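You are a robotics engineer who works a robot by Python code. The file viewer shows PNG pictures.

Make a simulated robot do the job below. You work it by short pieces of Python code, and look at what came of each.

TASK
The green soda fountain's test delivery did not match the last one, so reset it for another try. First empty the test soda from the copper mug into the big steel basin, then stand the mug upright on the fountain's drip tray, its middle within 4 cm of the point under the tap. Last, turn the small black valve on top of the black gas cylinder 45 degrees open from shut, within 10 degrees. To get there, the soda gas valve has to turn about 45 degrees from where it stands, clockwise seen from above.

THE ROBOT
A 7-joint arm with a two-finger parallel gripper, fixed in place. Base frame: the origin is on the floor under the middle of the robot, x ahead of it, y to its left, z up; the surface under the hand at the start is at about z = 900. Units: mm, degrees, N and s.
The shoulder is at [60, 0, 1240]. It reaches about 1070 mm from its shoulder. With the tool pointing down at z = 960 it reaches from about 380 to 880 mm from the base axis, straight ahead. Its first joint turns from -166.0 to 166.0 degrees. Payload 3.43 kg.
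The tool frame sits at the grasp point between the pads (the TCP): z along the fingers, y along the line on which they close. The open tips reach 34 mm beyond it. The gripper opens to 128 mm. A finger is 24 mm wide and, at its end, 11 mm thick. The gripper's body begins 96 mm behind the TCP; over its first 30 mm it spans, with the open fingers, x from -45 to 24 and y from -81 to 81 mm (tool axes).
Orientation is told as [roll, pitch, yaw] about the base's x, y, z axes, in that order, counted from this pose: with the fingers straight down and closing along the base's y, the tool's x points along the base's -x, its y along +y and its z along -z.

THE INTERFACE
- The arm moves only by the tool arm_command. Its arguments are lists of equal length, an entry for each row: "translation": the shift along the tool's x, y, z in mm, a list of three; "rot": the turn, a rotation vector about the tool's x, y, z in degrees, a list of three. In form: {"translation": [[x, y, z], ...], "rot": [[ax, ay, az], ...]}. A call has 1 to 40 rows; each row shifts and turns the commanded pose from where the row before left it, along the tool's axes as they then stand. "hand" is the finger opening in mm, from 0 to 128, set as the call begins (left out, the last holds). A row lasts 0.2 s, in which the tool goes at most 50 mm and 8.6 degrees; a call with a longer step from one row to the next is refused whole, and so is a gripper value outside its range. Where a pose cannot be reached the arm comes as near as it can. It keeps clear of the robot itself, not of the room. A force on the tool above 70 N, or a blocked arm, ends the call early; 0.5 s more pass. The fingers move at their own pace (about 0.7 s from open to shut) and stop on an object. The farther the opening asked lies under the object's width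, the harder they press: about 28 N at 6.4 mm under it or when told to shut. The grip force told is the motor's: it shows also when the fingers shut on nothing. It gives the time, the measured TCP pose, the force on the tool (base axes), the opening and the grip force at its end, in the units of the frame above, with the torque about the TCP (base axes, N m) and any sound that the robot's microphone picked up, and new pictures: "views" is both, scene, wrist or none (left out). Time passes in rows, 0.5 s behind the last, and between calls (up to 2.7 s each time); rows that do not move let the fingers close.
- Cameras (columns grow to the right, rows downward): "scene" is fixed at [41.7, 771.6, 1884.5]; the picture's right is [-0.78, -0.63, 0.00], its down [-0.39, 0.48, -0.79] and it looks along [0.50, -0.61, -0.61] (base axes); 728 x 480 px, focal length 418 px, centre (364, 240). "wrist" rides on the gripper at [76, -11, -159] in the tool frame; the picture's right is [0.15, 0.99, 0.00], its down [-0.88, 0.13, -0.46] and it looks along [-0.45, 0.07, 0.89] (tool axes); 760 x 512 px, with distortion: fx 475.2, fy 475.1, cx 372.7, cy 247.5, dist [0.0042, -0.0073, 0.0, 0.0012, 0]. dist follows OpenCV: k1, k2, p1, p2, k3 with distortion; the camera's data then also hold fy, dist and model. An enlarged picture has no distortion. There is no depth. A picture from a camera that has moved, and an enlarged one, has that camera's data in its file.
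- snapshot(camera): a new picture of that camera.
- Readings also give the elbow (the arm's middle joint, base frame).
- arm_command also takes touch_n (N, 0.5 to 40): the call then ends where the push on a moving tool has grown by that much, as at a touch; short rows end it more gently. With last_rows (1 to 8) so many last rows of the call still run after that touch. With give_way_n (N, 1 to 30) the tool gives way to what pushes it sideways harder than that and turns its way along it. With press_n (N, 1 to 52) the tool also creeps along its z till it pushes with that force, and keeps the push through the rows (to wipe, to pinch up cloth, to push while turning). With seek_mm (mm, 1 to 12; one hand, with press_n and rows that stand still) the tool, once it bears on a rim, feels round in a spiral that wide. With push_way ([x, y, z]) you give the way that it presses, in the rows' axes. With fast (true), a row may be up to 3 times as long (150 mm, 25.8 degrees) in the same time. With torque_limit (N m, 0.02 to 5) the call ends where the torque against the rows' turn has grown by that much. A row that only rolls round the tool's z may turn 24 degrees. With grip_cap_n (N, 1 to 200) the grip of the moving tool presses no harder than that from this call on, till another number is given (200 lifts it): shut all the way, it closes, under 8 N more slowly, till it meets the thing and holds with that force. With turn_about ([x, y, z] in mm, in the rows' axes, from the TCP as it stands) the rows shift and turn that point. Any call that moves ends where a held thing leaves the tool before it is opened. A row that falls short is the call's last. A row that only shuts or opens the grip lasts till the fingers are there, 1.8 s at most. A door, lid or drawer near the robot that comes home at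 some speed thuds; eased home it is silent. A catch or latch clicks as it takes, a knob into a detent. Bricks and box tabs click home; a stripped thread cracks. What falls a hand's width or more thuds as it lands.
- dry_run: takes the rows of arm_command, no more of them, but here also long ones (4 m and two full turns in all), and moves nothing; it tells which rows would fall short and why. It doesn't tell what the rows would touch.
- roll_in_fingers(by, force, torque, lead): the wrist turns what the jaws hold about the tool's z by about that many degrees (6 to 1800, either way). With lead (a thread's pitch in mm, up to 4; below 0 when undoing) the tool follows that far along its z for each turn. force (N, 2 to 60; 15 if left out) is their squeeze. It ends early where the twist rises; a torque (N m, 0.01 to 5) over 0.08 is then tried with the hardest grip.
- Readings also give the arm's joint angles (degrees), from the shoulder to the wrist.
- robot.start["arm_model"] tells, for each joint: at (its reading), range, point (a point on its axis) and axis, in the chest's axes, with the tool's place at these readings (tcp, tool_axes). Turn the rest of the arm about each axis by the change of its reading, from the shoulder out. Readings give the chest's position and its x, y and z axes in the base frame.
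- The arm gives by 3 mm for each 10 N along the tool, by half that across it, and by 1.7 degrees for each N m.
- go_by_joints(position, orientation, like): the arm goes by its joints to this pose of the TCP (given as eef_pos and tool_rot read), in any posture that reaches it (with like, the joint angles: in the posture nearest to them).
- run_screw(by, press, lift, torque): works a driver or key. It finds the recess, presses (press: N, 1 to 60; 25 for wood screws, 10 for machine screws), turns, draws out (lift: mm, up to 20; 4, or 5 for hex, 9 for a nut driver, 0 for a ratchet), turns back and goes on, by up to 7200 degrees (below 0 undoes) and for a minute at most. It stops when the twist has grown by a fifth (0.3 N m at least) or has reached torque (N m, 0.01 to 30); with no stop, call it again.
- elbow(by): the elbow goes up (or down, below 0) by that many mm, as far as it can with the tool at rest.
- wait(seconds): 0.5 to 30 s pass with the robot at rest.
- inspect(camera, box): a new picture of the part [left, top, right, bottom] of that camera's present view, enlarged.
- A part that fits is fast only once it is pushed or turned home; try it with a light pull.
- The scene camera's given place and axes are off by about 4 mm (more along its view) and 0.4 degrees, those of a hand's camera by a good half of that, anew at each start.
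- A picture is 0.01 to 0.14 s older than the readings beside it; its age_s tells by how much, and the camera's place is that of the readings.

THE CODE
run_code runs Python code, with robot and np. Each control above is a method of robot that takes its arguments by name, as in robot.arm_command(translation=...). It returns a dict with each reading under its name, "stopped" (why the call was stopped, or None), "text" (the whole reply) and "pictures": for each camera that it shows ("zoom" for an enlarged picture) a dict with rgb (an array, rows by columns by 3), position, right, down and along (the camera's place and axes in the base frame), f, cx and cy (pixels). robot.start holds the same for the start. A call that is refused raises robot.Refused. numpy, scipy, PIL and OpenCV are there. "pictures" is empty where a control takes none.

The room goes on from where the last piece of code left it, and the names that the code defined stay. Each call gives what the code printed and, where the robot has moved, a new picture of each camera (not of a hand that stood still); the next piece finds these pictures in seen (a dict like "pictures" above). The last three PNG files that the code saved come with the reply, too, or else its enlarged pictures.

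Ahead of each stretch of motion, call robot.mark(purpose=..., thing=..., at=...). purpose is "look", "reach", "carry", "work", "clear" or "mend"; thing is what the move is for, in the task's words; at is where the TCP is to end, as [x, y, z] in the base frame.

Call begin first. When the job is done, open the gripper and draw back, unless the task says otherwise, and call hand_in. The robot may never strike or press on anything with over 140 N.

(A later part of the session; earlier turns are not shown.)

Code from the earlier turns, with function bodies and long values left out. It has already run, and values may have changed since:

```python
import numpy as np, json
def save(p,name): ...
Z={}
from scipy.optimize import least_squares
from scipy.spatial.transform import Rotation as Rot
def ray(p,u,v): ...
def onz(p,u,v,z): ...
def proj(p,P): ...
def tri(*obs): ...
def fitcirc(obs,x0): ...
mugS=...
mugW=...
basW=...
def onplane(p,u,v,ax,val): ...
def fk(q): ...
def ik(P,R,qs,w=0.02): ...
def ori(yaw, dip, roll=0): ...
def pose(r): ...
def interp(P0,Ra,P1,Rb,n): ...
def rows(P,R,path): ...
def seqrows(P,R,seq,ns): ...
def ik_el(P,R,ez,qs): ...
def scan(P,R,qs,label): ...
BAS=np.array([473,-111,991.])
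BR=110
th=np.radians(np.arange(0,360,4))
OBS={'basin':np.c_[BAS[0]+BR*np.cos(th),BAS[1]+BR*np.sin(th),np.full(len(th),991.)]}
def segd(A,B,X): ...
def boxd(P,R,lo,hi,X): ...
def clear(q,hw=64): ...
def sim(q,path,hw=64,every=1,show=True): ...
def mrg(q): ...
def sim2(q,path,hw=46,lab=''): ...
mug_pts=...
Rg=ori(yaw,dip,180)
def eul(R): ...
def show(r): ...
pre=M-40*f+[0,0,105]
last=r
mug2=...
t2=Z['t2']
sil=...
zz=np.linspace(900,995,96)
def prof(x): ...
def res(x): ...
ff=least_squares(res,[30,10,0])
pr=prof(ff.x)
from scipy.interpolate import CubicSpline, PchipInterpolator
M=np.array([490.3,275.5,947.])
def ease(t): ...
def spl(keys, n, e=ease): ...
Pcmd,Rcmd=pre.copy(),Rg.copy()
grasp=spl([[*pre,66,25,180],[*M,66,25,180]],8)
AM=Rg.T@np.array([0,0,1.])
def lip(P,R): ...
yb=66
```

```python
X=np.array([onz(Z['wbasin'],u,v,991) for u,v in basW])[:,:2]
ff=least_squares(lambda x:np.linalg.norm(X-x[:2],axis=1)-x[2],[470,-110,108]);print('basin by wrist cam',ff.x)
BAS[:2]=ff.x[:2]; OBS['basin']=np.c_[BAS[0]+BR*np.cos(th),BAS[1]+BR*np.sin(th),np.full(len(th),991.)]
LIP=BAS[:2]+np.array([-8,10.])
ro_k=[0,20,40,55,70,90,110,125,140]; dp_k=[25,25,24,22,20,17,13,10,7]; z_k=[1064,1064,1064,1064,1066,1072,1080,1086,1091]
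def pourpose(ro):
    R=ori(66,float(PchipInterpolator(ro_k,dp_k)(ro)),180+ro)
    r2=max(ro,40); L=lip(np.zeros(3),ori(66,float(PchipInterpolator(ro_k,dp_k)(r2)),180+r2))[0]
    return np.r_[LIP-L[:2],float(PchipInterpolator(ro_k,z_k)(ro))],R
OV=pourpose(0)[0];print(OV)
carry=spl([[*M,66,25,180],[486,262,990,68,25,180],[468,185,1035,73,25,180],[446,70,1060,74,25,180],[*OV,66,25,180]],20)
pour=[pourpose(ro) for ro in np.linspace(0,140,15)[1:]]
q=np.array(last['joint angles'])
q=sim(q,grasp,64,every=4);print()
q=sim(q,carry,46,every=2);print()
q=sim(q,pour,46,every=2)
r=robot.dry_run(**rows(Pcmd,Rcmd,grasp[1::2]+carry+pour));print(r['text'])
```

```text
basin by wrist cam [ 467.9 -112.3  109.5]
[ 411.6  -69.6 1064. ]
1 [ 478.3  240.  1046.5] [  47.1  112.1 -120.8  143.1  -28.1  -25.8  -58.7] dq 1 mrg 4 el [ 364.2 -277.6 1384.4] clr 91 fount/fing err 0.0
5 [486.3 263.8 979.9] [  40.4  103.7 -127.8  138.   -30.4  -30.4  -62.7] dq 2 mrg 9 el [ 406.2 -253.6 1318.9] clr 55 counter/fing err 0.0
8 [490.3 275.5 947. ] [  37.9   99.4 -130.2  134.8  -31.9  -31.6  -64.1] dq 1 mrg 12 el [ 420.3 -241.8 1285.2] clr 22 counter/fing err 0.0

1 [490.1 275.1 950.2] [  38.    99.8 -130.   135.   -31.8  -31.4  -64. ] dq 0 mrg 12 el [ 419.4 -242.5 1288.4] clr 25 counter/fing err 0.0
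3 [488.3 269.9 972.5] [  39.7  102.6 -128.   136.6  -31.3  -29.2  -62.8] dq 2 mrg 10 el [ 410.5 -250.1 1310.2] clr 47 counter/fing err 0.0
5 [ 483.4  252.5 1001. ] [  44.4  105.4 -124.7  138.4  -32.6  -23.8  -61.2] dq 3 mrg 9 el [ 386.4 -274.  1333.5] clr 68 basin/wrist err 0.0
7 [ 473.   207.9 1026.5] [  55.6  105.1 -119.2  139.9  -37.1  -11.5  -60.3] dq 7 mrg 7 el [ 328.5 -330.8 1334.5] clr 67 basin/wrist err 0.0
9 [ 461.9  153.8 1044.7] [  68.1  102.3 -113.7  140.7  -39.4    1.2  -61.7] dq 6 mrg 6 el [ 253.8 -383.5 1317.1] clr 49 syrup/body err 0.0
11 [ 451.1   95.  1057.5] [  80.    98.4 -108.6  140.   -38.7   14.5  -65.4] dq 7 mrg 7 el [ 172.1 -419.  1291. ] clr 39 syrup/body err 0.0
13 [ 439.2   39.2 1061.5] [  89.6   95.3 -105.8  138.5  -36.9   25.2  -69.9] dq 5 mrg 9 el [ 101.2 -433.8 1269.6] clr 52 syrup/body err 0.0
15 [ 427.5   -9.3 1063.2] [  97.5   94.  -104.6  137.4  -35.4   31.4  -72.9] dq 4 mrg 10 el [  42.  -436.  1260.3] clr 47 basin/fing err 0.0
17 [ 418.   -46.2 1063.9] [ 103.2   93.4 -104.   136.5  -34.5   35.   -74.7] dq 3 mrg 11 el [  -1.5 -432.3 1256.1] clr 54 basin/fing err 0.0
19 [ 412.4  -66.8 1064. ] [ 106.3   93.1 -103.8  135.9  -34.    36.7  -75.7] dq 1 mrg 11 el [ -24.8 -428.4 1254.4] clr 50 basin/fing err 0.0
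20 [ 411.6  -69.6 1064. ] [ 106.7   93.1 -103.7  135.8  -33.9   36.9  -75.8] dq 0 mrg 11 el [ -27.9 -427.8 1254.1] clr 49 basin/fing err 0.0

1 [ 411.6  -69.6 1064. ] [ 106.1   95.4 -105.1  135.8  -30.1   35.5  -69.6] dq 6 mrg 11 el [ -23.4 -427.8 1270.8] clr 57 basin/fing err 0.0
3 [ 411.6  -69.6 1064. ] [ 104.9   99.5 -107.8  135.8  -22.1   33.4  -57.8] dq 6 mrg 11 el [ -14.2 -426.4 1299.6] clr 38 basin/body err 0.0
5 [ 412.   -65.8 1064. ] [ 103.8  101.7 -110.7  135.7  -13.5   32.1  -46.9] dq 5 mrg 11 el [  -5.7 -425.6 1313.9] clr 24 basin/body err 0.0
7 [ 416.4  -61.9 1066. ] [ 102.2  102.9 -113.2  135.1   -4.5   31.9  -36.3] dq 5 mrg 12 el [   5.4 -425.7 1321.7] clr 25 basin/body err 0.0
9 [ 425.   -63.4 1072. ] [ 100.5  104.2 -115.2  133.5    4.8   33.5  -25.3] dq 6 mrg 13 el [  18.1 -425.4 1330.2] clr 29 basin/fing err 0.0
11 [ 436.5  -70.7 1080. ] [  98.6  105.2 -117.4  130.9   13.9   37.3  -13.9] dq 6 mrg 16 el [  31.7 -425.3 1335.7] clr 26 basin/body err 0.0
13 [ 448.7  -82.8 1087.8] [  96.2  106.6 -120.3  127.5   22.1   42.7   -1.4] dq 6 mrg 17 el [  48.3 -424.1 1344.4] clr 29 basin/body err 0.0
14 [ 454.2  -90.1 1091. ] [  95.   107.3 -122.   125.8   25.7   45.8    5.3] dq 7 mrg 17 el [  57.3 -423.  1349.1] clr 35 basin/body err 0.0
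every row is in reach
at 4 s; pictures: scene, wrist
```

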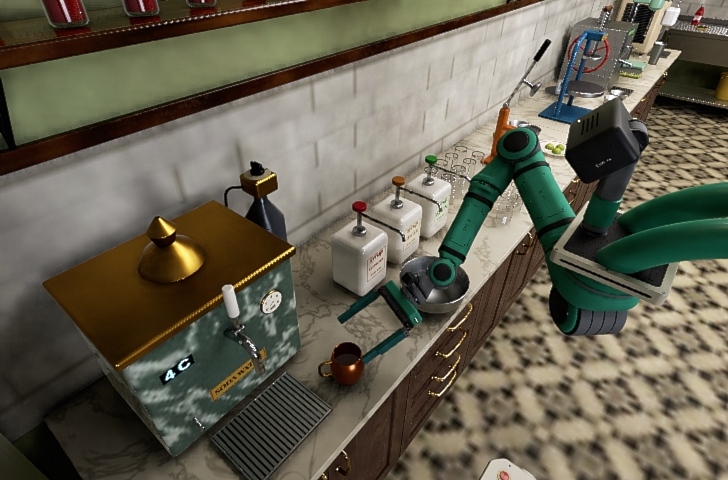

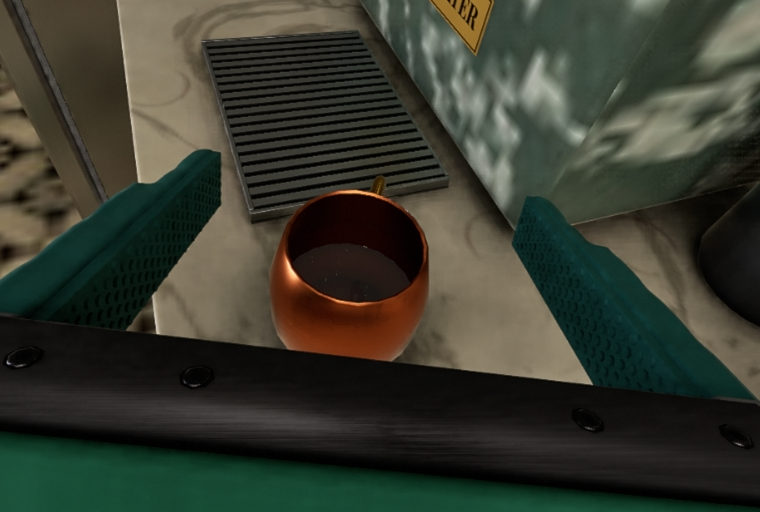

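```python
def go(path,**kw):
    global Pcmd,Rcmd,last
    r=robot.arm_command(**rows(Pcmd,Rcmd,path),**kw); last=r
    if r['stopped']: Pcmd,Rcmd=pose(r)
    else: Pcmd,Rcmd=path[-1][0].copy(),path[-1][1].copy()
    P,R=pose(r)
    print(r['text']); print('off plan',P-path[-1][0],np.degrees(Rot.from_matrix(R@path[-1][1].T).as_rotvec()))
    return r
robot.mark(purpose='reach',thing='copper mug',at=[float(x) for x in M])
r=go(grasp)
if not r['stopped'] and np.linalg.norm(pose(r)[0]-M)<4:
    r=go([(Pcmd,Rcmd)],hand=0)
```

```text
t: 6.0
eef_pos: [489.9, 274.9, 946.7]
tool_rot: [0.1, 65.0, -113.8]
force: [0.1, 0.6, 0.1]
wrist_torque: [0.0, 0.01, 0.03]
gripper_width: 128.1
grasp_force: 0.0
joint angles: [38.1, 99.3, -130.2, 135.0, -31.7, -31.6, -64.6]
elbow: [420.8, -245.1, 1283.8]
joints allow a turn about the tool's z of: [360.0, -130.0]
chest position: [59.4, -0.5, 1239.9]
chest axes: [[1.0, 0.0001, 0.0], [-0.0001, 1.0, 0.0], [0.0, 0.0, 1.0]]
off plan [-0.4 -0.6 -0.3] [-0.  -0.   0.1]
t: 7.1
eef_pos: [490.0, 274.7, 946.7]
tool_rot: [0.0, 65.1, -113.9]
force: [-0.7, 0.0, 0.7]
mean force: [0.43, -0.05, 0.41]
wrist_torque: [-0.03, 0.0, 0.01]
gripper_width: 91.0
grasp_force: 28.0
joint angles: [38.1, 99.3, -130.2, 135.0, -31.7, -31.6, -64.6]
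elbow: [420.8, -245.1, 1283.8]
joints allow a turn about the tool's z of: [360.0, -130.0]
chest position: [59.4, -0.5, 1239.9]
chest axes: [[1.0, 0.0001, 0.0001], [-0.0001, 1.0, 0.0], [-0.0001, 0.0, 1.0]]
off plan [-0.3 -0.8 -0.3] [ 0.1 -0.   0.1]
at 7 s; pictures: scene, wrist
```

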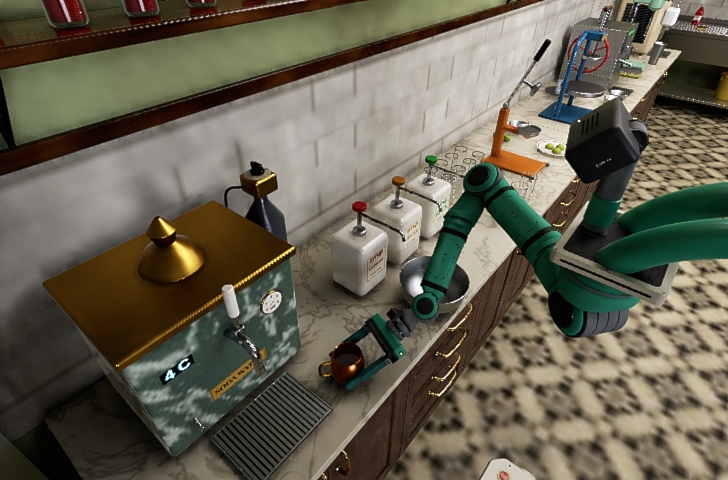

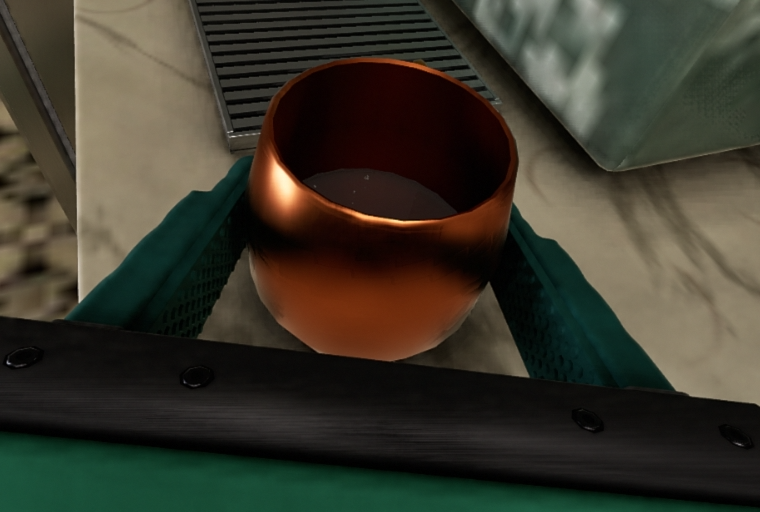

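```python
W3=seen['wrist']
robot.mark(purpose='carry',thing='copper mug to the steel basin',at=[float(x) for x in OV])
r=go(carry)
```

```text
t: 11.4
eef_pos: [413.2, -69.0, 1064.1]
tool_rot: [0.2, 65.1, -113.8]
force: [0.2, 0.6, -3.0]
wrist_torque: [-0.01, 0.05, -0.01]
gripper_width: 91.0
grasp_force: 28.3
joint angles: [107.0, 91.5, -102.7, 135.7, -36.3, 38.1, -73.4]
elbow: [-29.7, -427.4, 1240.1]
joints allow a turn about the tool's z of: [130.0, -130.0]
chest position: [59.4, -0.6, 1239.9]
chest axes: [[1.0, 0.0001, 0.0001], [-0.0001, 1.0, 0.0001], [-0.0001, -0.0001, 1.0]]
off plan [1.6 0.6 0.1] [ 0.1 -0.1  0. ]
at 11 s; pictures: scene, wrist
```

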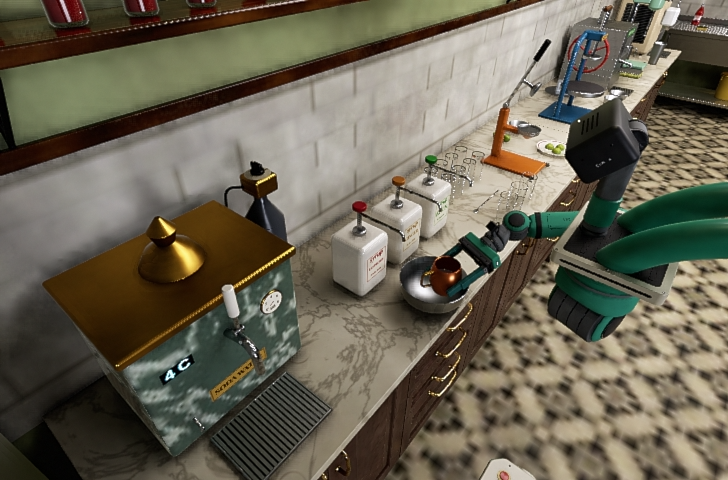

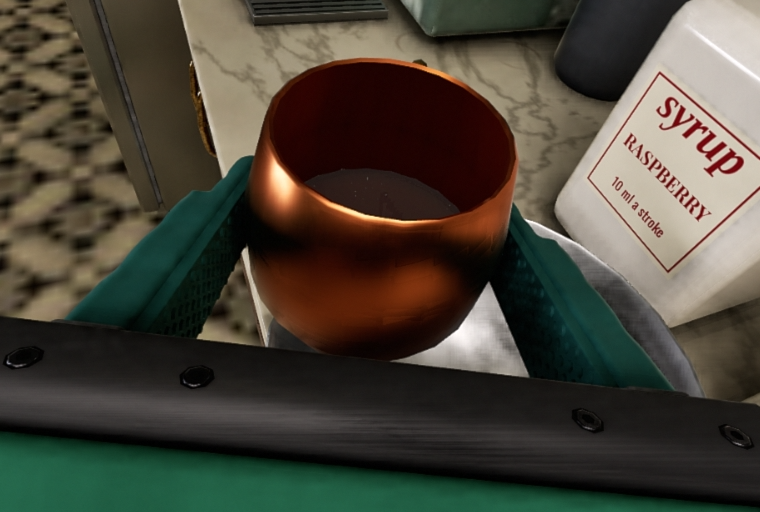

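```python
ros=PchipInterpolator([0,1,4,9,28,35,36],[0,2,20,48,110,139,140])(np.arange(1,37))
pour=[pourpose(x) for x in ros]+[pourpose(140)]*4
d=robot.dry_run(**rows(Pcmd,Rcmd,pour));print(d['text'])
if d.get('every row is in reach'):
    robot.mark(purpose='work',thing='empty the test soda from the copper mug into the steel basin',at=[float(x) for x in pour[-1][0]])
    r=go(pour)
    z=robot.inspect(camera='scene',box=[385,215,505,320])['pictures']['zoom'];save(z,'p.png')
```

```text
every row is in reach
at 11 s; pictures: scene, wrist
```

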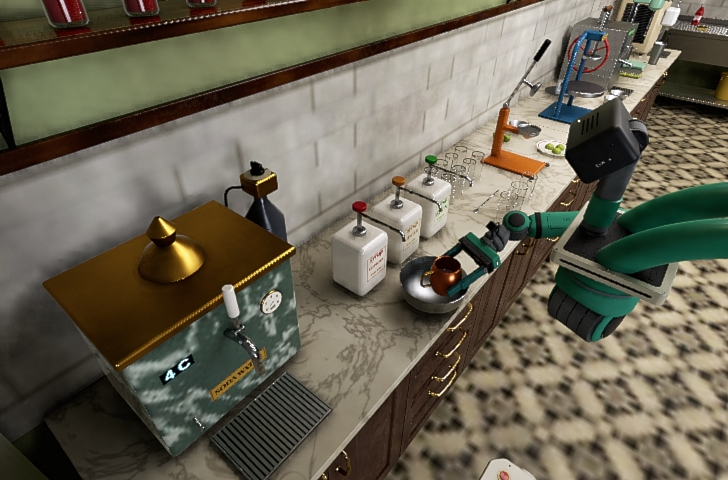

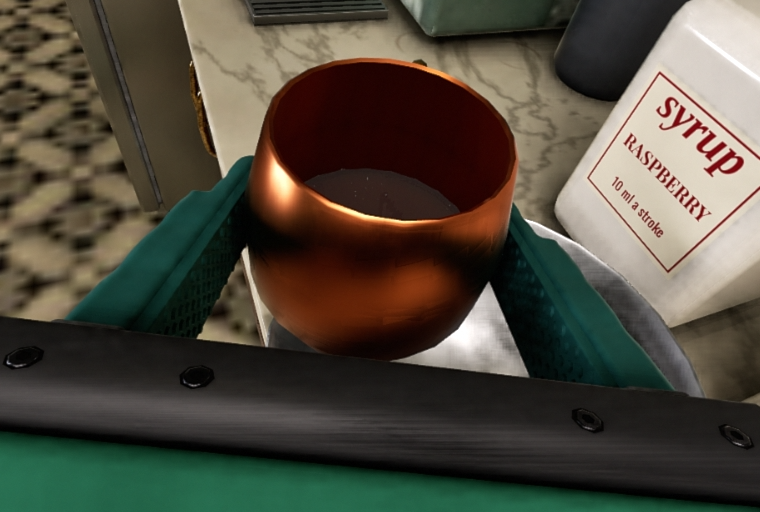

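```python
print(repr(d.get('every row is in reach')))
robot.mark(purpose='work',thing='empty the test soda from the copper mug into the steel basin',at=[float(x) for x in pour[-1][0]])
r=go(pour)
z=robot.inspect(camera='scene',box=[385,215,505,320])['pictures']['zoom'];save(z,'p.png')
```

```text
''
t: 19.5
eef_pos: [455.3, -90.8, 1091.7]
tool_rot: [-78.9, -49.3, 147.8]
force: [0.2, -0.7, -2.3]
mean force: [0.07, -0.19, -1.68]
wrist_torque: [-0.05, -0.01, -0.02]
gripper_width: 90.9
grasp_force: 28.0
joint angles: [95.8, 106.1, -120.7, 125.7, 23.1, 45.3, 7.8]
elbow: [50.6, -424.8, 1338.7]
joints allow a turn about the tool's z of: [60.0, -260.0]
chest position: [59.4, -0.6, 1239.9]
chest axes: [[1.0, 0.0001, 0.0001], [-0.0001, 1.0, 0.0001], [-0.0001, -0.0001, 1.0]]
off plan [ 1.1 -0.7  0.7] [-0.3 -0.1  0.3]
at 20 s; pictures: scene, wrist, p.png
```

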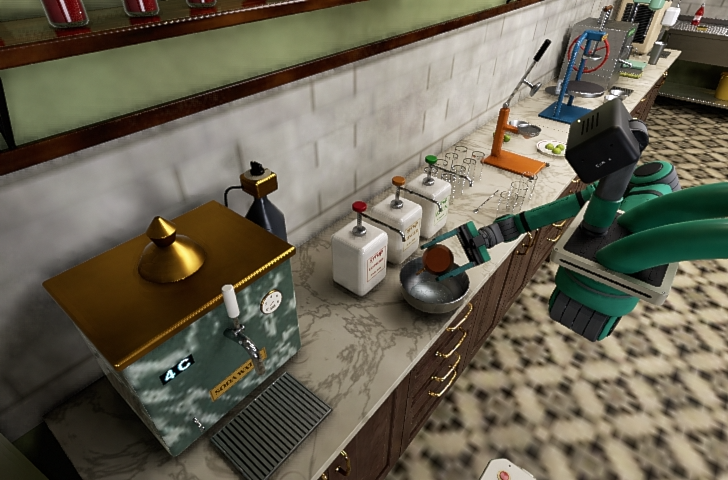

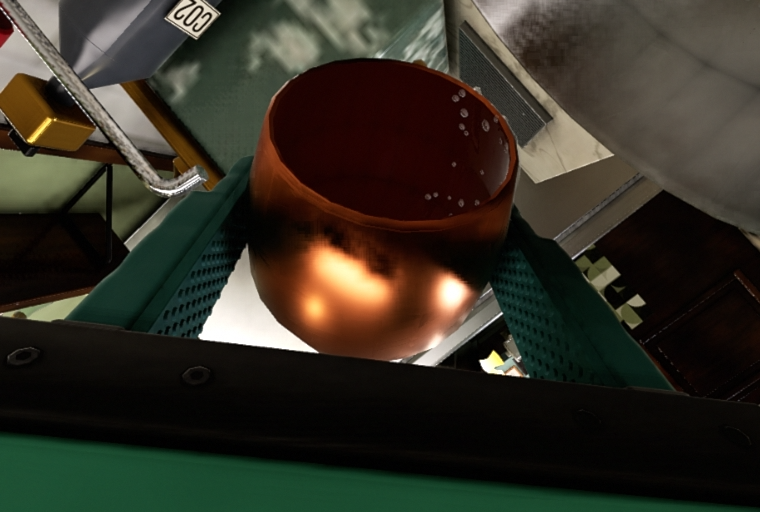

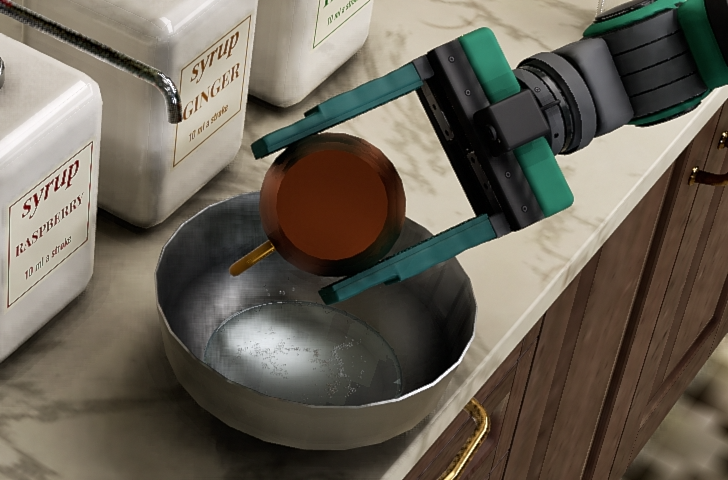

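```python
W4=seen['wrist']
z=robot.inspect(camera='wrist',box=[250,45,540,240])['pictures']['zoom'];save(z,'in.png')
Z['v4']=robot.inspect(camera='wrist',box=[0,55,150,175])['pictures']['zoom'];save(Z['v4'],'v4.png')
TRP=np.array([536,499,960.])
keys=[[*pourpose(ro)[0],66,float(PchipInterpolator(ro_k,dp_k)(ro)),180+ro] for ro in (140,110)]
keys+=[[432,-66,1074,66,20,250],[428,-30,1068,68,24,205],[446,70,1060,72,25,180],[468,200,1040,64,25,180],[495,350,1010,54,25,180],[525,470,988,48,25,180],[536,499,970,48,25,180]]
totray=spl(keys,34)
rw=rows(Pcmd,Rcmd,totray);print(np.linalg.norm(rw['translation'],axis=1),np.linalg.norm(rw['rot'],axis=1),np.linalg.norm(np.array(rw['rot'])[:,:2],axis=1))
q=sim(np.array(last['joint angles']),totray,46,every=2)
```

```text
[ 1.2  3.4  5.2  6.6  6.8  5.2  3.1  2.4  2.5  4.7 10.4 15.  19.1 29.6
 35.6 34.9 35.  36.  35.9 34.9 34.  33.  31.8 30.4 28.9 27.3 25.  22.2
 19.1 15.8 13.2 10.1  6.3  2.1] [ 0.9  2.6  4.3  5.9  7.4  9.  10.7 12.3 13.4 14.3 16.  14.9 11.3 10.9
  8.1  2.1  1.4  2.6  2.8  2.3  2.3  2.2  2.1  1.8  1.7  1.7  1.5  1.
  0.5  0.1  0.   0.   0.   0. ] [0.2 0.5 0.9 1.2 1.4 1.7 2.  2.3 2.2 1.7 1.6 1.4 1.1 1.5 1.3 0.3 1.3 2.3
 2.5 2.1 2.1 2.  1.9 1.7 1.5 1.5 1.3 0.9 0.5 0.1 0.  0.  0.  0. ]
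1 [ 453.5  -89.3 1090.6] [  96.   105.8 -120.5  126.    22.9   44.7    7.1] dq 1 mrg 18 el [  49.8 -425.4 1338.7] clr 34 basin/body err 0.0
3 [ 448.1  -83.4 1087.5] [  97.   105.2 -119.5  127.4   20.3   42.5    2.6] dq 3 mrg 19 el [  42.8 -426.1 1335.1] clr 29 basin/body err 0.0
5 [ 439.7  -74.2 1082.5] [  98.6  104.2 -117.6  129.8   14.8   38.8   -5.4] dq 4 mrg 17 el [  31.4 -426.9 1328.5] clr 25 basin/body err 0.0
7 [ 434.9  -69.2 1078.1] [ 100.   103.1 -114.8  131.6    6.4   35.4  -16.1] dq 6 mrg 15 el [  21.2 -427.3 1322.4] clr 31 basin/body err 0.0
9 [ 432.4  -66.8 1074.6] [ 101.2  102.1 -111.3  133.    -4.9   33.1  -29.3] dq 7 mrg 14 el [  13.5 -427.6 1316.5] clr 30 basin/body err 0.0
11 [ 429.4  -52.7 1070.9] [ 101.4   99.2 -107.8  135.   -18.4   31.5  -45.1] dq 8 mrg 12 el [  12.1 -430.5 1297. ] clr 36 basin/body err 0.0
13 [ 428.8  -18.9 1066.9] [  98.7   96.3 -105.8  137.7  -30.2   29.1  -58.1] dq 5 mrg 9 el [  32.7 -434.5 1276.5] clr 37 basin/fing err 0.0
15 [ 441.1   45.  1062.2] [  89.3   95.7 -106.1  139.8  -39.5   22.   -64.4] dq 5 mrg 7 el [ 103.9 -433.4 1272.2] clr 52 syrup/body err 0.0
17 [ 453.4  113.4 1054.5] [  76.3  102.  -111.8  142.6  -40.8    4.7  -61.1] dq 10 mrg 4 el [ 197.8 -407.4 1315.6] clr 48 syrup/body err 0.0
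19 [ 465.1  183.4 1042.9] [  58.7  109.4 -120.   145.5  -31.9  -19.4  -61.8] dq 12 mrg 2 el [ 305.9 -338.1 1365.5] clr 68 basin/body err 0.0
21 [ 476.6  250.2 1030.5] [  42.8  110.  -123.4  145.1  -21.   -36.4  -63.9] dq 8 mrg 2 el [ 387.7 -258.1 1367.9] clr 92 basin/body err 0.0
23 [ 487.6  312.7 1017.4] [  29.7  107.8 -123.8  142.   -11.8  -48.6  -65. ] dq 6 mrg 5 el [ 441.6 -179.7 1351.2] clr 82 syrup/fore err 0.0
25 [ 499.2  369.8 1006.6] [  19.6  105.3 -123.   137.    -4.7  -56.   -65.3] dq 5 mrg 10 el [ 471.4 -110.7 1333.1] clr 68 syrup/fore err 0.0
27 [511.  420.3 999.3] [  11.6  103.3 -121.8  131.3    1.   -60.4  -65.4] dq 4 mrg 16 el [ 485.6  -52.5 1319. ] clr 61 fount/fing err 0.0
29 [521.7 459.4 991.2] [   6.2  101.6 -121.2  125.7    4.1  -61.4  -65.7] dq 3 mrg 21 el [ 490.6  -12.8 1306.9] clr 50 fount/fing err 0.0
31 [530.2 484.8 980.4] [   3.2  100.1 -121.4  121.3    4.7  -60.5  -66. ] dq 2 mrg 24 el [ 492.3    9.8 1295.1] clr 42 fount/fing err 0.0
33 [535.3 497.4 971.2] [   1.7   98.9 -121.7  118.8    4.5  -59.8  -66.1] dq 1 mrg 25 el [ 493.    20.9 1286.1] clr 38 fount/fing err 0.0
34 [536. 499. 970.] [   1.6   98.7 -121.8  118.4    4.5  -59.7  -66.1] dq 0 mrg 25 el [ 493.    22.3 1285. ] clr 37 fount/fing err 0.0
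at 20 s; pictures: in.png, v4.png
```

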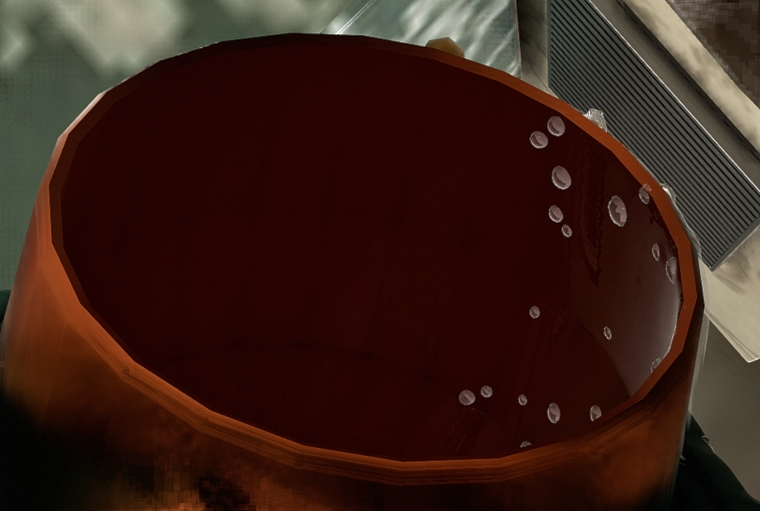

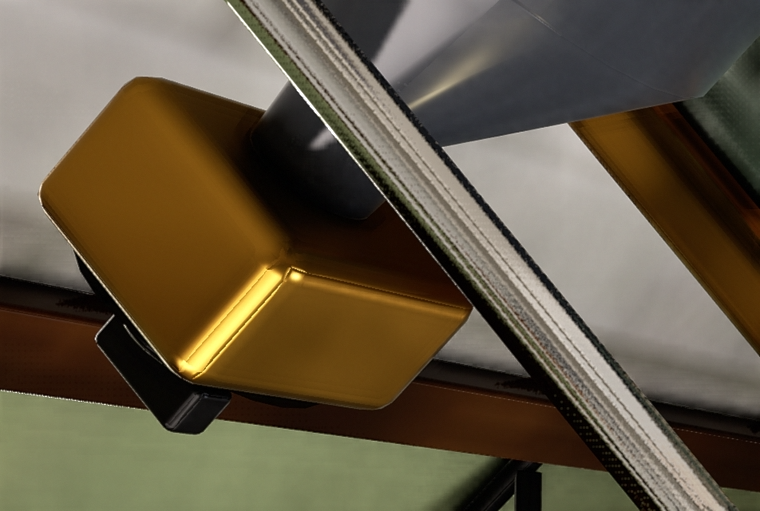

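```python
def timed(keys,vt=38,vr=8.0,ramp_in=3,ramp_out=4):
    K=np.array(keys,float); d=np.r_[0,np.cumsum(np.linalg.norm(np.diff(K,axis=0)*[1,1,1,4,4,4],axis=1))]; d/=d[-1]
    c=PchipInterpolator(d,K); u=np.linspace(0,1,600); X=c(u); Rs=Rot.from_matrix([ori(*k[3:]) for k in X])
    dr=np.degrees((Rs[:-1].inv()*Rs[1:]).magnitude()); dx=np.linalg.norm(np.diff(X[:,:3],axis=0),axis=1)
    cs=np.r_[0,np.cumsum(((dr/vr)**4+(dx/vt)**4)**.25)]
    n=int(np.ceil(cs[-1]+(ramp_in+ramp_out)/2)); t=np.arange(n)+.5
    v=np.minimum(1,np.minimum(t/ramp_in,(n-t)/ramp_out)); ss=np.cumsum(v)/v.sum()*cs[-1]
    return [(k[:3],ori(*k[3:])) for k in c(np.interp(ss,cs,u))]
keys=[[*pourpose(ro)[0],66,float(PchipInterpolator(ro_k,dp_k)(ro)),180+ro] for ro in (140,110)]
keys+=[[432,-66,1074,66,20,250],[430,-30,1068,69,24,205],[448,70,1060,74,25,180],[474,200,1040,69,25,180],[500,350,1010,57,25,180],[525,470,988,49,25,180],[536,499,970,48,25,180]]
totray=timed(keys,ramp_out=6)
rw=rows(Pcmd,Rcmd,totray);print(len(totray),np.linalg.norm(rw['translation'],axis=1),np.linalg.norm(rw['rot'],axis=1))
q=sim2(np.array(last['joint angles']),totray)
d=robot.dry_run(**rw);print(d['text'])
if 'every row is in reach' in d['text'] and len(totray)<=40:
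    robot.mark(purpose='carry',thing="copper mug to the fountain's drip tray",at=[float(x) for x in TRP])
    r=go(totray)
    Z['tr5']=robot.inspect(camera='scene',box=[190,290,370,480])['pictures']['zoom'];save(Z['tr5'],'tr5.png')
```

```text
36 [ 1.6  4.8  7.5  7.7  5.4  2.9  2.   1.6  1.4  1.4  1.9  3.1  4.4  5.8
  7.2  8.9 11.5 16.8 22.1 29.4 36.4 37.  37.  36.9 36.9 36.8 36.7 36.7
 36.8 36.8 33.8 27.7 21.5 15.4  9.2  3.1] [1.3 3.9 6.5 7.8 7.8 7.8 7.8 7.8 7.8 7.8 7.8 7.8 7.8 7.8 7.8 7.8 7.8 7.7
 7.5 6.8 2.6 0.9 1.5 1.8 2.  2.7 3.1 3.1 2.7 2.7 2.3 1.5 0.9 0.4 0.2 0.1]
    end [   0.8   99.8 -122.8  118.4    4.3  -59.6  -64.4] el [ 491.9   27.3 1292.7] mrg 5 j 4 min|q6| 1 dq 10 clr 25 basin/body err 0.0
every row is in reach
t: 27.2
eef_pos: [535.3, 497.7, 969.1]
tool_rot: [-0.2, 64.8, -131.9]
force: [-0.3, -0.5, -1.7]
wrist_torque: [0.0, 0.01, 0.01]
gripper_width: 90.9
grasp_force: 27.3
joint angles: [2.6, 97.6, -120.7, 118.7, 4.6, -59.6, -67.9]
elbow: [496.1, 14.1, 1276.6]
joints allow a turn about the tool's z of: [350.0, -140.0]
chest position: [59.3, -0.5, 1239.9]
chest axes: [[1.0, -0.0003, 0.0], [0.0003, 1.0, 0.0], [0.0, 0.0, 1.0]]
off plan [-0.7 -1.3 -0.9] [-0.1  0.2  0.3]
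at 27 s; pictures: scene, wrist, tr5.png
```

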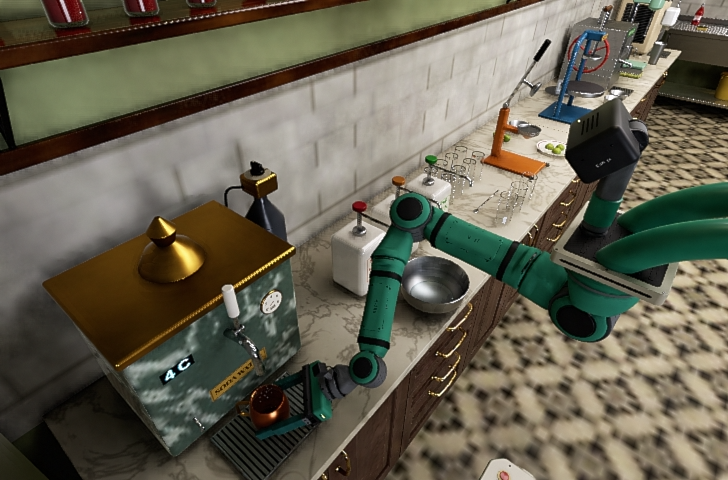

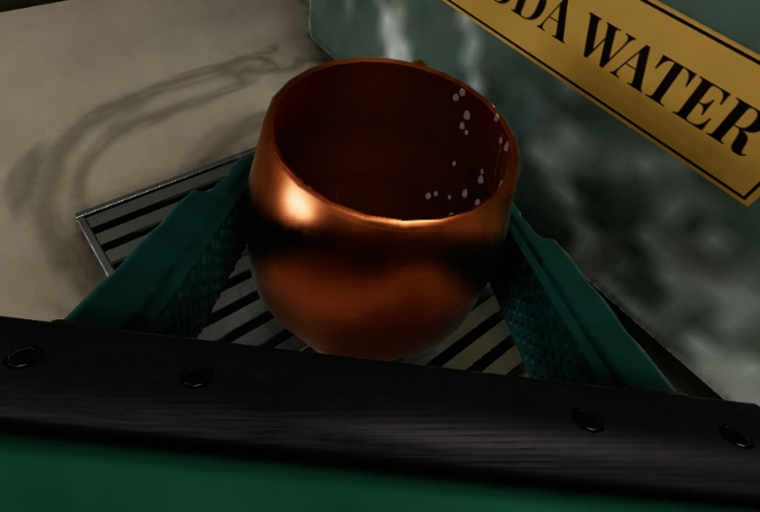

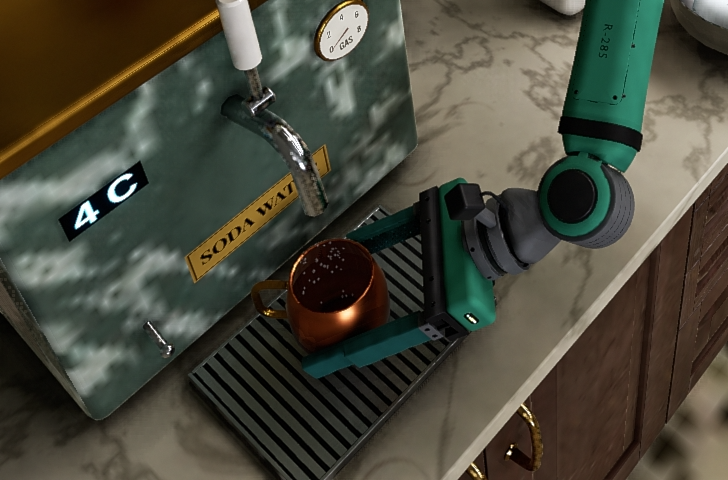

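```python
robot.mark(purpose='carry',thing="copper mug onto the fountain's drip tray",at=[float(x) for x in TRP])
P0=Pcmd.copy()
r=go([(P0-[0,0,dz],Rcmd) for dz in (3,6,8,10,11.5,13,14.5,16)],touch_n=2.5)
v=Z['valve'];v4=Z['v4']
print('box corner top (-x,-y)',tri((v,469,200),(v4,185,372)))
print('blade rear top',tri((v,372,137),(v4,188,431)))
print('blade front top',tri((v,312,108),(v4,99,338)))
```

```text
t: 28.9
eef_pos: [536.4, 498.5, 959.1]
tool_rot: [0.1, 64.9, -131.9]
force: [0.2, -0.8, -0.4]
wrist_torque: [-0.02, -0.05, -0.01]
gripper_width: 90.9
grasp_force: 27.6
joint angles: [2.3, 96.3, -121.3, 117.8, 3.4, -59.6, -67.9]
elbow: [494.7, 16.6, 1267.5]
joints allow a turn about the tool's z of: [350.0, -140.0]
chest position: [59.3, -0.5, 1239.9]
chest axes: [[1.0, -0.0002, 0.0001], [0.0002, 1.0, 0.0], [-0.0001, 0.0, 1.0]]
stopped in row 6: the force on the tool changed by as much as was asked; the commanded pose now lies on the row's line, as far along as the tool got
off plan [ 0.4 -0.5  5.1] [-0.1  0.   0. ]
box corner top (-x,-y) (array([ 804.1,  186.9, 1368.4]), [np.float64(2.6), np.float64(2.6)])
blade rear top (array([ 816.5,  216.6, 1400.8]), [np.float64(3.9), np.float64(3.9)])
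blade front top (array([ 851.7,  214.4, 1401.3]), [np.float64(2.7), np.float64(2.7)])
at 29 s; pictures: scene, wrist
```

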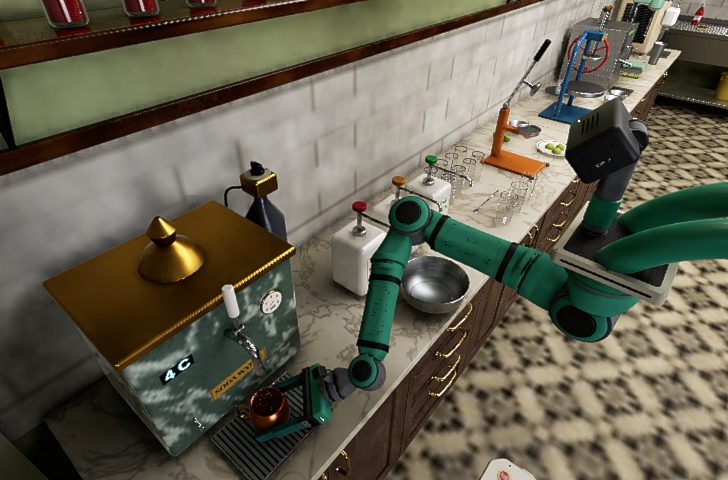

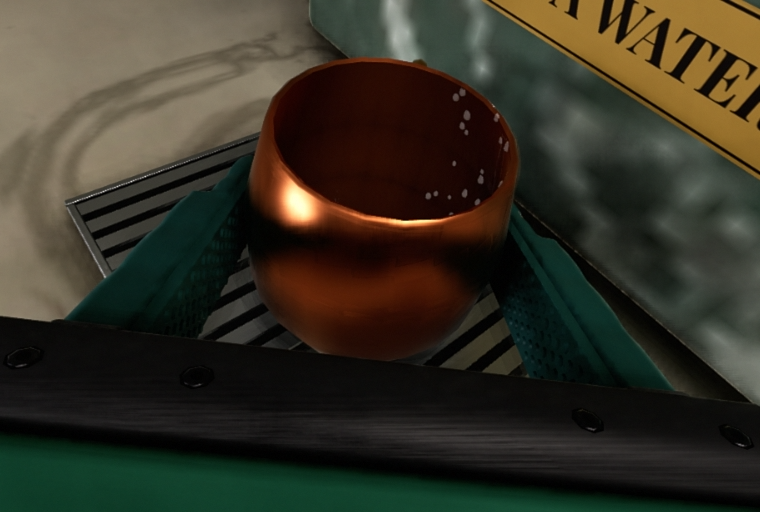

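```python
VC=np.array([831,216.])
cy=[[VC[0]+54*np.cos(a),VC[1]+54*np.sin(a),z] for a in th[::4] for z in range(900,1260,20)]
cy+=[[VC[0]+a,VC[1]+b,z] for a in np.arange(-36,37,9) for b in np.arange(-36,37,9) for z in (1320,1345,1370)]
OBS['cyl']=np.array(cy,float)
OBS['dome']=np.array([[785+r_*np.cos(a),497+r_*np.sin(a),z] for a in th[::6] for r_,z in ((75,1295),(50,1330),(35,1380),(2,1420))])
OBS['tap'][:,0]-=8; OBS['fount'][:,0]-=8
OBS['mug']=np.array(mug_pts)+[536.4-494,498.5-275,12.4]
def vpose(yaw,dip=25,zc=1385,fw=14):
    R=ori(yaw,dip,180); f=np.array([np.cos(np.radians(yaw)),np.sin(np.radians(yaw)),0])
    corner=34*R[:,2]-12*R[:,0]    # lowest corner of the finger tips
    return np.r_[VC,zc]+fw*f-corner,R
print(vpose(0)[0],vpose(-45)[0])
PV=vpose(0)[0]+[-55,0,45]
Pn=Pcmd.copy(); f48=np.array([np.cos(np.radians(48)),np.sin(np.radians(48)),0])
keys=[[*Pn,48,25,180],[*(Pn-45*f48+[0,0,35]),48,25,180],[490,425,1075,50,25,180],[515,345,1220,50,25,180],[570,275,1380,36,25,180],[680,228,1450,12,25,180],[*PV,0,25,180]]
tov=timed(keys,vt=42,ramp_in=4,ramp_out=4)
print(len(tov))
q=sim(np.array(last['joint angles']),tov,58,every=1)
OBS_keep=OBS.pop('cyl')
q=sim(q,interp(PV,vpose(0)[1],*vpose(0),3),25);q=sim(q,[vpose(-a) for a in (10,20,30,40,48)],6)
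OBS['cyl']=OBS_keep
```

```text
[ 819.3  216.  1410.2] [ 822.7  224.3 1410.2]
22
1 [533.1 495.3 961.7] [   2.5   96.5 -121.2  118.7    3.5  -60.4  -67.8] dq 1 mrg 26 el [ 494.7   15.  1268.6] clr 12 mug/fing err 0.0
2 [523.6 486.  970. ] [   3.5   97.4 -120.9  121.4    3.8  -61.8  -67.8] dq 3 mrg 26 el [ 494.4    8.2 1275.6] clr 11 mug/fing err 0.0
3 [510.  470.8 986.5] [   5.    99.2 -120.   125.5    4.8  -63.7  -67.7] dq 4 mrg 21 el [ 493.1   -3.3 1289.8] clr 13 mug/fing err 0.0
4 [ 499.1  452.2 1016.1] [   7.7  102.8 -118.1  130.3    6.9  -64.1  -67.7] dq 5 mrg 17 el [ 488.5  -22.  1317.4] clr 23 mug/fing err 0.0
5 [ 491.4  435.2 1053.7] [  11.1  107.5 -115.   134.4    9.9  -62.   -67.9] dq 5 mrg 13 el [ 478.3  -45.4 1354.5] clr 43 mug/fing err 0.0
6 [ 490.5  416.4 1091.1] [  15.2  112.5 -111.3  137.4   13.5  -59.1  -67.9] dq 5 mrg 10 el [ 462.2  -71.  1392.9] clr 64 fount/fing err 0.0
7 [ 494.7  396.  1127.6] [  20.3  117.6 -107.2  139.2   17.1  -54.9  -67.9] dq 5 mrg 6 el [ 439.5  -99.5 1430.5] clr 60 fount/fing err 0.0
8 [ 501.7  375.3 1163.4] [  26.1  122.5 -102.7  140.1   20.6  -49.3  -68.1] dq 6 mrg 1 el [ 410.2 -128.4 1466.2] clr 53 fount/fing err 0.0
9 [ 510.2  355.5 1199.5] [ 33.1 124.  -95.9 139.9  26.9 -44.3 -73.4] dq 7 mrg 0 el [ 385.4 -164.4 1479.6] clr 44 fount/fing err 0.0
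10 [ 518.8  337.3 1236.3] [ 39.3 124.  -88.6 138.8  35.8 -40.5 -81.6] dq 9 mrg 0 el [ 363.4 -197.1 1483.9] clr 36 fount/fing err 0.0
11 [ 528.1  321.1 1273.9] [ 43.9 124.  -81.8 137.1  46.  -39.7 -89.6] dq 10 mrg 0 el [ 344.7 -218.9 1487.8] clr 19 fount/fing err 0.0
12 [ 538.8  306.  1311.3] [ 46.8 124.  -75.7 134.8  55.5 -41.6 -96.3] dq 10 mrg 0 el [ 330.8 -232.2 1491.3] clr 17 fount/fing err 0.0
13 [ 552.1  290.9 1347.3] [  48.4  124.   -70.6  131.9   63.1  -45.5 -101.3] dq 8 mrg 0 el [ 322.2 -239.  1494.2] clr 44 fount/fing err 0.0
14 [ 569.9  275.1 1379.9] [  48.8  124.   -67.1  128.3   68.1  -50.5 -104.5] dq 5 mrg 0 el [ 319.  -240.3 1496.1] clr 81 fount/fing err 0.0
15 [ 593.9  259.8 1406.1] [  47.7  124.   -65.5  124.2   70.2  -56.3 -105.8] dq 6 mrg 0 el [ 323.1 -234.9 1497. ] clr 102 fount/fing err 0.0
16 [ 621.3  246.8 1427.1] [  45.1  124.   -65.4  119.5   70.3  -62.6 -105.8] dq 6 mrg 0 el [ 333.3 -222.9 1497. ] clr 117 fount/fing err 0.0
17 [ 651.8  235.6 1442.8] [  41.7  124.   -66.7  114.4   69.1  -68.4 -105.3] dq 6 mrg 0 el [ 346.8 -206.  1496.3] clr 107 cyl/fing err 0.0
18 [ 686.4  226.6 1450.7] [  37.6  124.   -69.5  108.8   67.   -73.1 -104.6] dq 6 mrg 0 el [ 361.8 -185.4 1494.8] clr 91 cyl/fing err 0.0
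19 [ 719.6  220.8 1453.7] [  33.9  124.   -72.8  103.2   65.   -75.6 -104.2] dq 6 mrg 0 el [ 374.7 -165.3 1492.9] clr 74 cyl/fing err 0.0
20 [ 744.2  217.7 1454.9] [  31.   124.   -75.5   98.8   63.8  -76.7 -104.1] dq 4 mrg 0 el [ 383.6 -149.5 1491.4] clr 67 cyl/fing err 0.0
21 [ 759.2  216.4 1455.2] [  29.2  124.   -77.3   96.    63.1  -77.2 -104.2] dq 3 mrg 0 el [ 388.9 -139.4 1490.4] clr 64 cyl/fing err 0.0
22 [ 764.3  216.  1455.2] [  28.6  124.   -77.8   95.    62.9  -77.4 -104.2] dq 1 mrg 0 el [ 390.7 -135.9 1489.9] clr 64 cyl/fing err 0.0
1 [ 782.6  216.  1440.2] [  27.5  122.5  -79.7   93.6   61.2  -75.9 -104.4] dq 2 mrg 2 el [ 399.7 -132.7 1479.3] clr 132 fount/fing err 0.0
2 [ 800.9  216.  1425.2] [  26.4  120.9  -81.5   92.    59.5  -74.4 -104.7] dq 2 mrg 3 el [ 408.5 -129.1 1468.4] clr 118 fount/fing err 0.0
3 [ 819.3  216.  1410.2] [  25.3  119.4  -83.2   90.1   58.   -72.9 -105.1] dq 2 mrg 5 el [ 417.  -124.9 1457.3] clr 103 fount/fing err 0.0
1 [ 819.4  218.  1410.2] [ 19.5 120.9 -87.   86.   56.8 -81.7 -99. ] dq 9 mrg 3 el [ 423.6  -86.1 1464.9] clr 110 fount/fing err 0.0
2 [ 820.   220.  1410.2] [ 12.9 121.4 -91.   80.   56.2 -90.  -94.8] dq 8 mrg 3 el [ 430.5  -44.  1465.8] clr 112 fount/fing err 0.0
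3 [ 820.8  221.9 1410.2] [  5.9 120.9 -94.9  71.8  55.5 -97.5 -92.2] dq 8 mrg 3 el [ 436.2    1.1 1460.5] clr 114 fount/fing err 0.0
4 [ 822.   223.5 1410.2] [  -1.6  119.6  -98.9   61.1   54.2 -103.9  -91.3] dq 11 mrg 4 el [ 439.2   50.  1449.3] clr 93 dome/body err 0.0
5 [ 823.1  224.7 1410.2] [  -8.3  117.9 -102.3   49.8   52.5 -107.7  -91.9] dq 11 mrg 6 el [ 437.8   94.8 1435.8] clr 80 dome/body err 0.0
at 29 s; pictures: none, as the robot has not moved
```

```python
RB=np.array([484,432,1040.])
back=[(Pn,Rcmd)]+spl([[*Pn,48,25,180],[*(Pn-45*f48+[0,0,33]),48,25,180],[*RB,49,25,180]],7)
keys=[[*RB,49,25,180],[488,385,1120,53,25,180],[505,325,1235,52,25,180],[560,265,1380,37,25,180],[675,226,1450,12,25,180],[*PV,0,25,180]]
tov=timed(keys,vt=45,ramp_in=3,ramp_out=4)
q=sim2(np.array(last['joint angles']),back,60,'back'); q=sim2(q,tov[:4],60,'up');q=sim2(q,tov[4:],25,'up')
turn=[vpose(-a) for a in (0,10,20,30,40,48)]
d=robot.dry_run(**rows(Pcmd,Rcmd,back+tov+turn));print(len(tov),d['text'])
robot.mark(purpose='clear',thing='copper mug',at=[float(x) for x in RB])
r=go(back,hand=120)
Z['tr6']=robot.inspect(camera='scene',box=[190,290,370,480])['pictures']['zoom'];save(Z['tr6'],'tr6.png')
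```

```text
back end [  10.4  105.7 -116.3  135.1    8.3  -64.8  -67.6] el [ 482.3  -40.8 1340.4] mrg 12 j 4 min|q6| 60 dq 4 clr 13 mug/fing err 0.0
   up end [  24.6  118.8 -106.7  141.1   14.4  -50.   -67.9] el [ 427.1 -126.1 1438.9] mrg 5 j 2 min|q6| 50 dq 6 clr 47 mug/fing err 0.0
   up end [  28.6  123.9  -77.8   95.    62.9  -77.4 -104.2] el [ 390.9 -135.9 1489.6] mrg 0 j 2 min|q6| 37 dq 11 clr 44 fount/fing err 0.0
19 every row is in reach
t: 31.2
eef_pos: [484.0, 433.1, 1042.0]
tool_rot: [0.1, 64.9, -130.9]
force: [0.9, 0.6, 0.3]
wrist_torque: [0.04, 0.01, 0.03]
gripper_width: 119.5
grasp_force: 0.1
joint angles: [10.6, 105.5, -115.7, 135.2, 8.9, -64.7, -68.3]
elbow: [483.3, -40.8, 1339.6]
joints allow a turn about the tool's z of: [350.0, -30.0]
chest position: [59.6, -0.5, 1239.9]
chest axes: [[1.0, 0.0006, 0.0001], [-0.0006, 1.0, 0.0], [-0.0001, 0.0, 1.0]]
off plan [0.  1.1 2. ] [-0.1  0.   0. ]
at 31 s; pictures: scene, wrist, tr6.png
```

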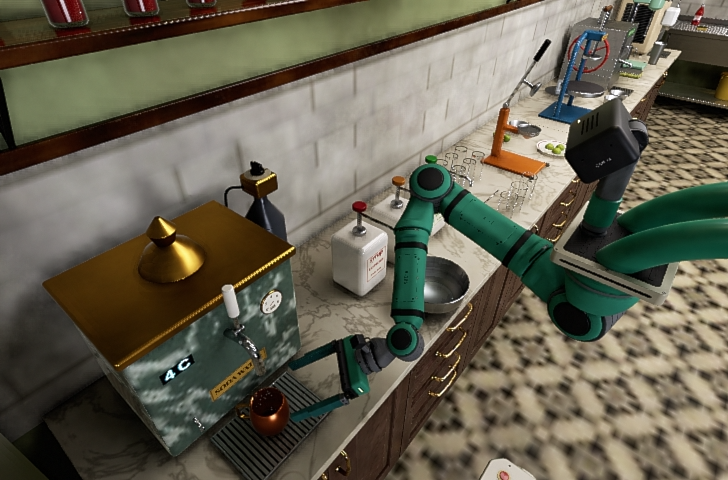

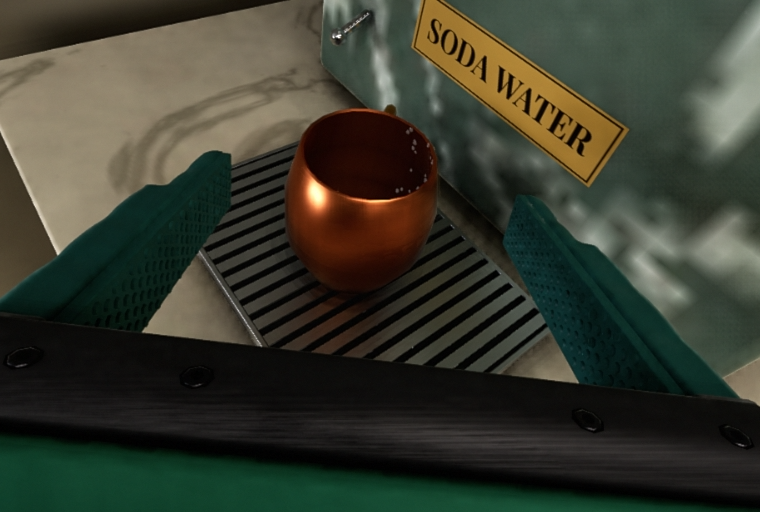

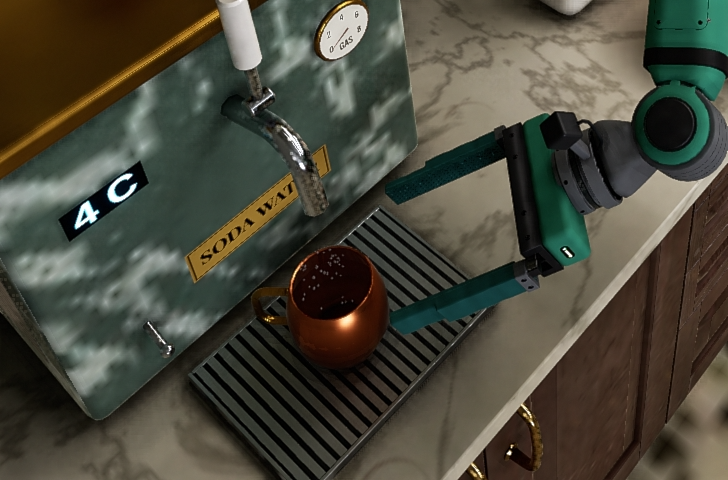

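```python
W6=seen['wrist']
robot.mark(purpose='reach',thing='small black valve on the gas cylinder',at=[float(x) for x in vpose(0)[0]])
r=go(tov,hand=50)
W7=robot.snapshot(camera='wrist')['pictures']['wrist']
print(proj(W7,[831,216,1390]))
u,v_=proj(W7,[831,216,1385])
Z['v7']=robot.inspect(camera='wrist',box=[int(u-110),int(v_-85),int(u+110),int(v_+85)])['pictures']['zoom'];save(Z['v7'],'v7.png')
```

```text
t: 35.6
eef_pos: [760.7, 215.8, 1454.1]
tool_rot: [-0.7, 65.2, 179.3]
force: [-0.4, -0.1, 0.4]
wrist_torque: [0.02, -0.01, 0.01]
gripper_width: 49.5
grasp_force: 0.1
joint angles: [23.7, 109.6, -64.5, 95.8, 50.1, -91.4, -112.9]
elbow: [444.9, -126.1, 1402.2]
joints allow a turn about the tool's z of: [360.0, -50.0]
chest position: [59.0, -0.5, 1239.9]
chest axes: [[1.0, 0.0013, 0.0001], [-0.0013, 1.0, 0.0001], [-0.0001, -0.0001, 1.0]]
off plan [-3.6 -0.2 -1.1] [ 0.3 -0.2 -0.1]
[365.5 214. ]
at 36 s; pictures: scene, wrist, v7.png
```

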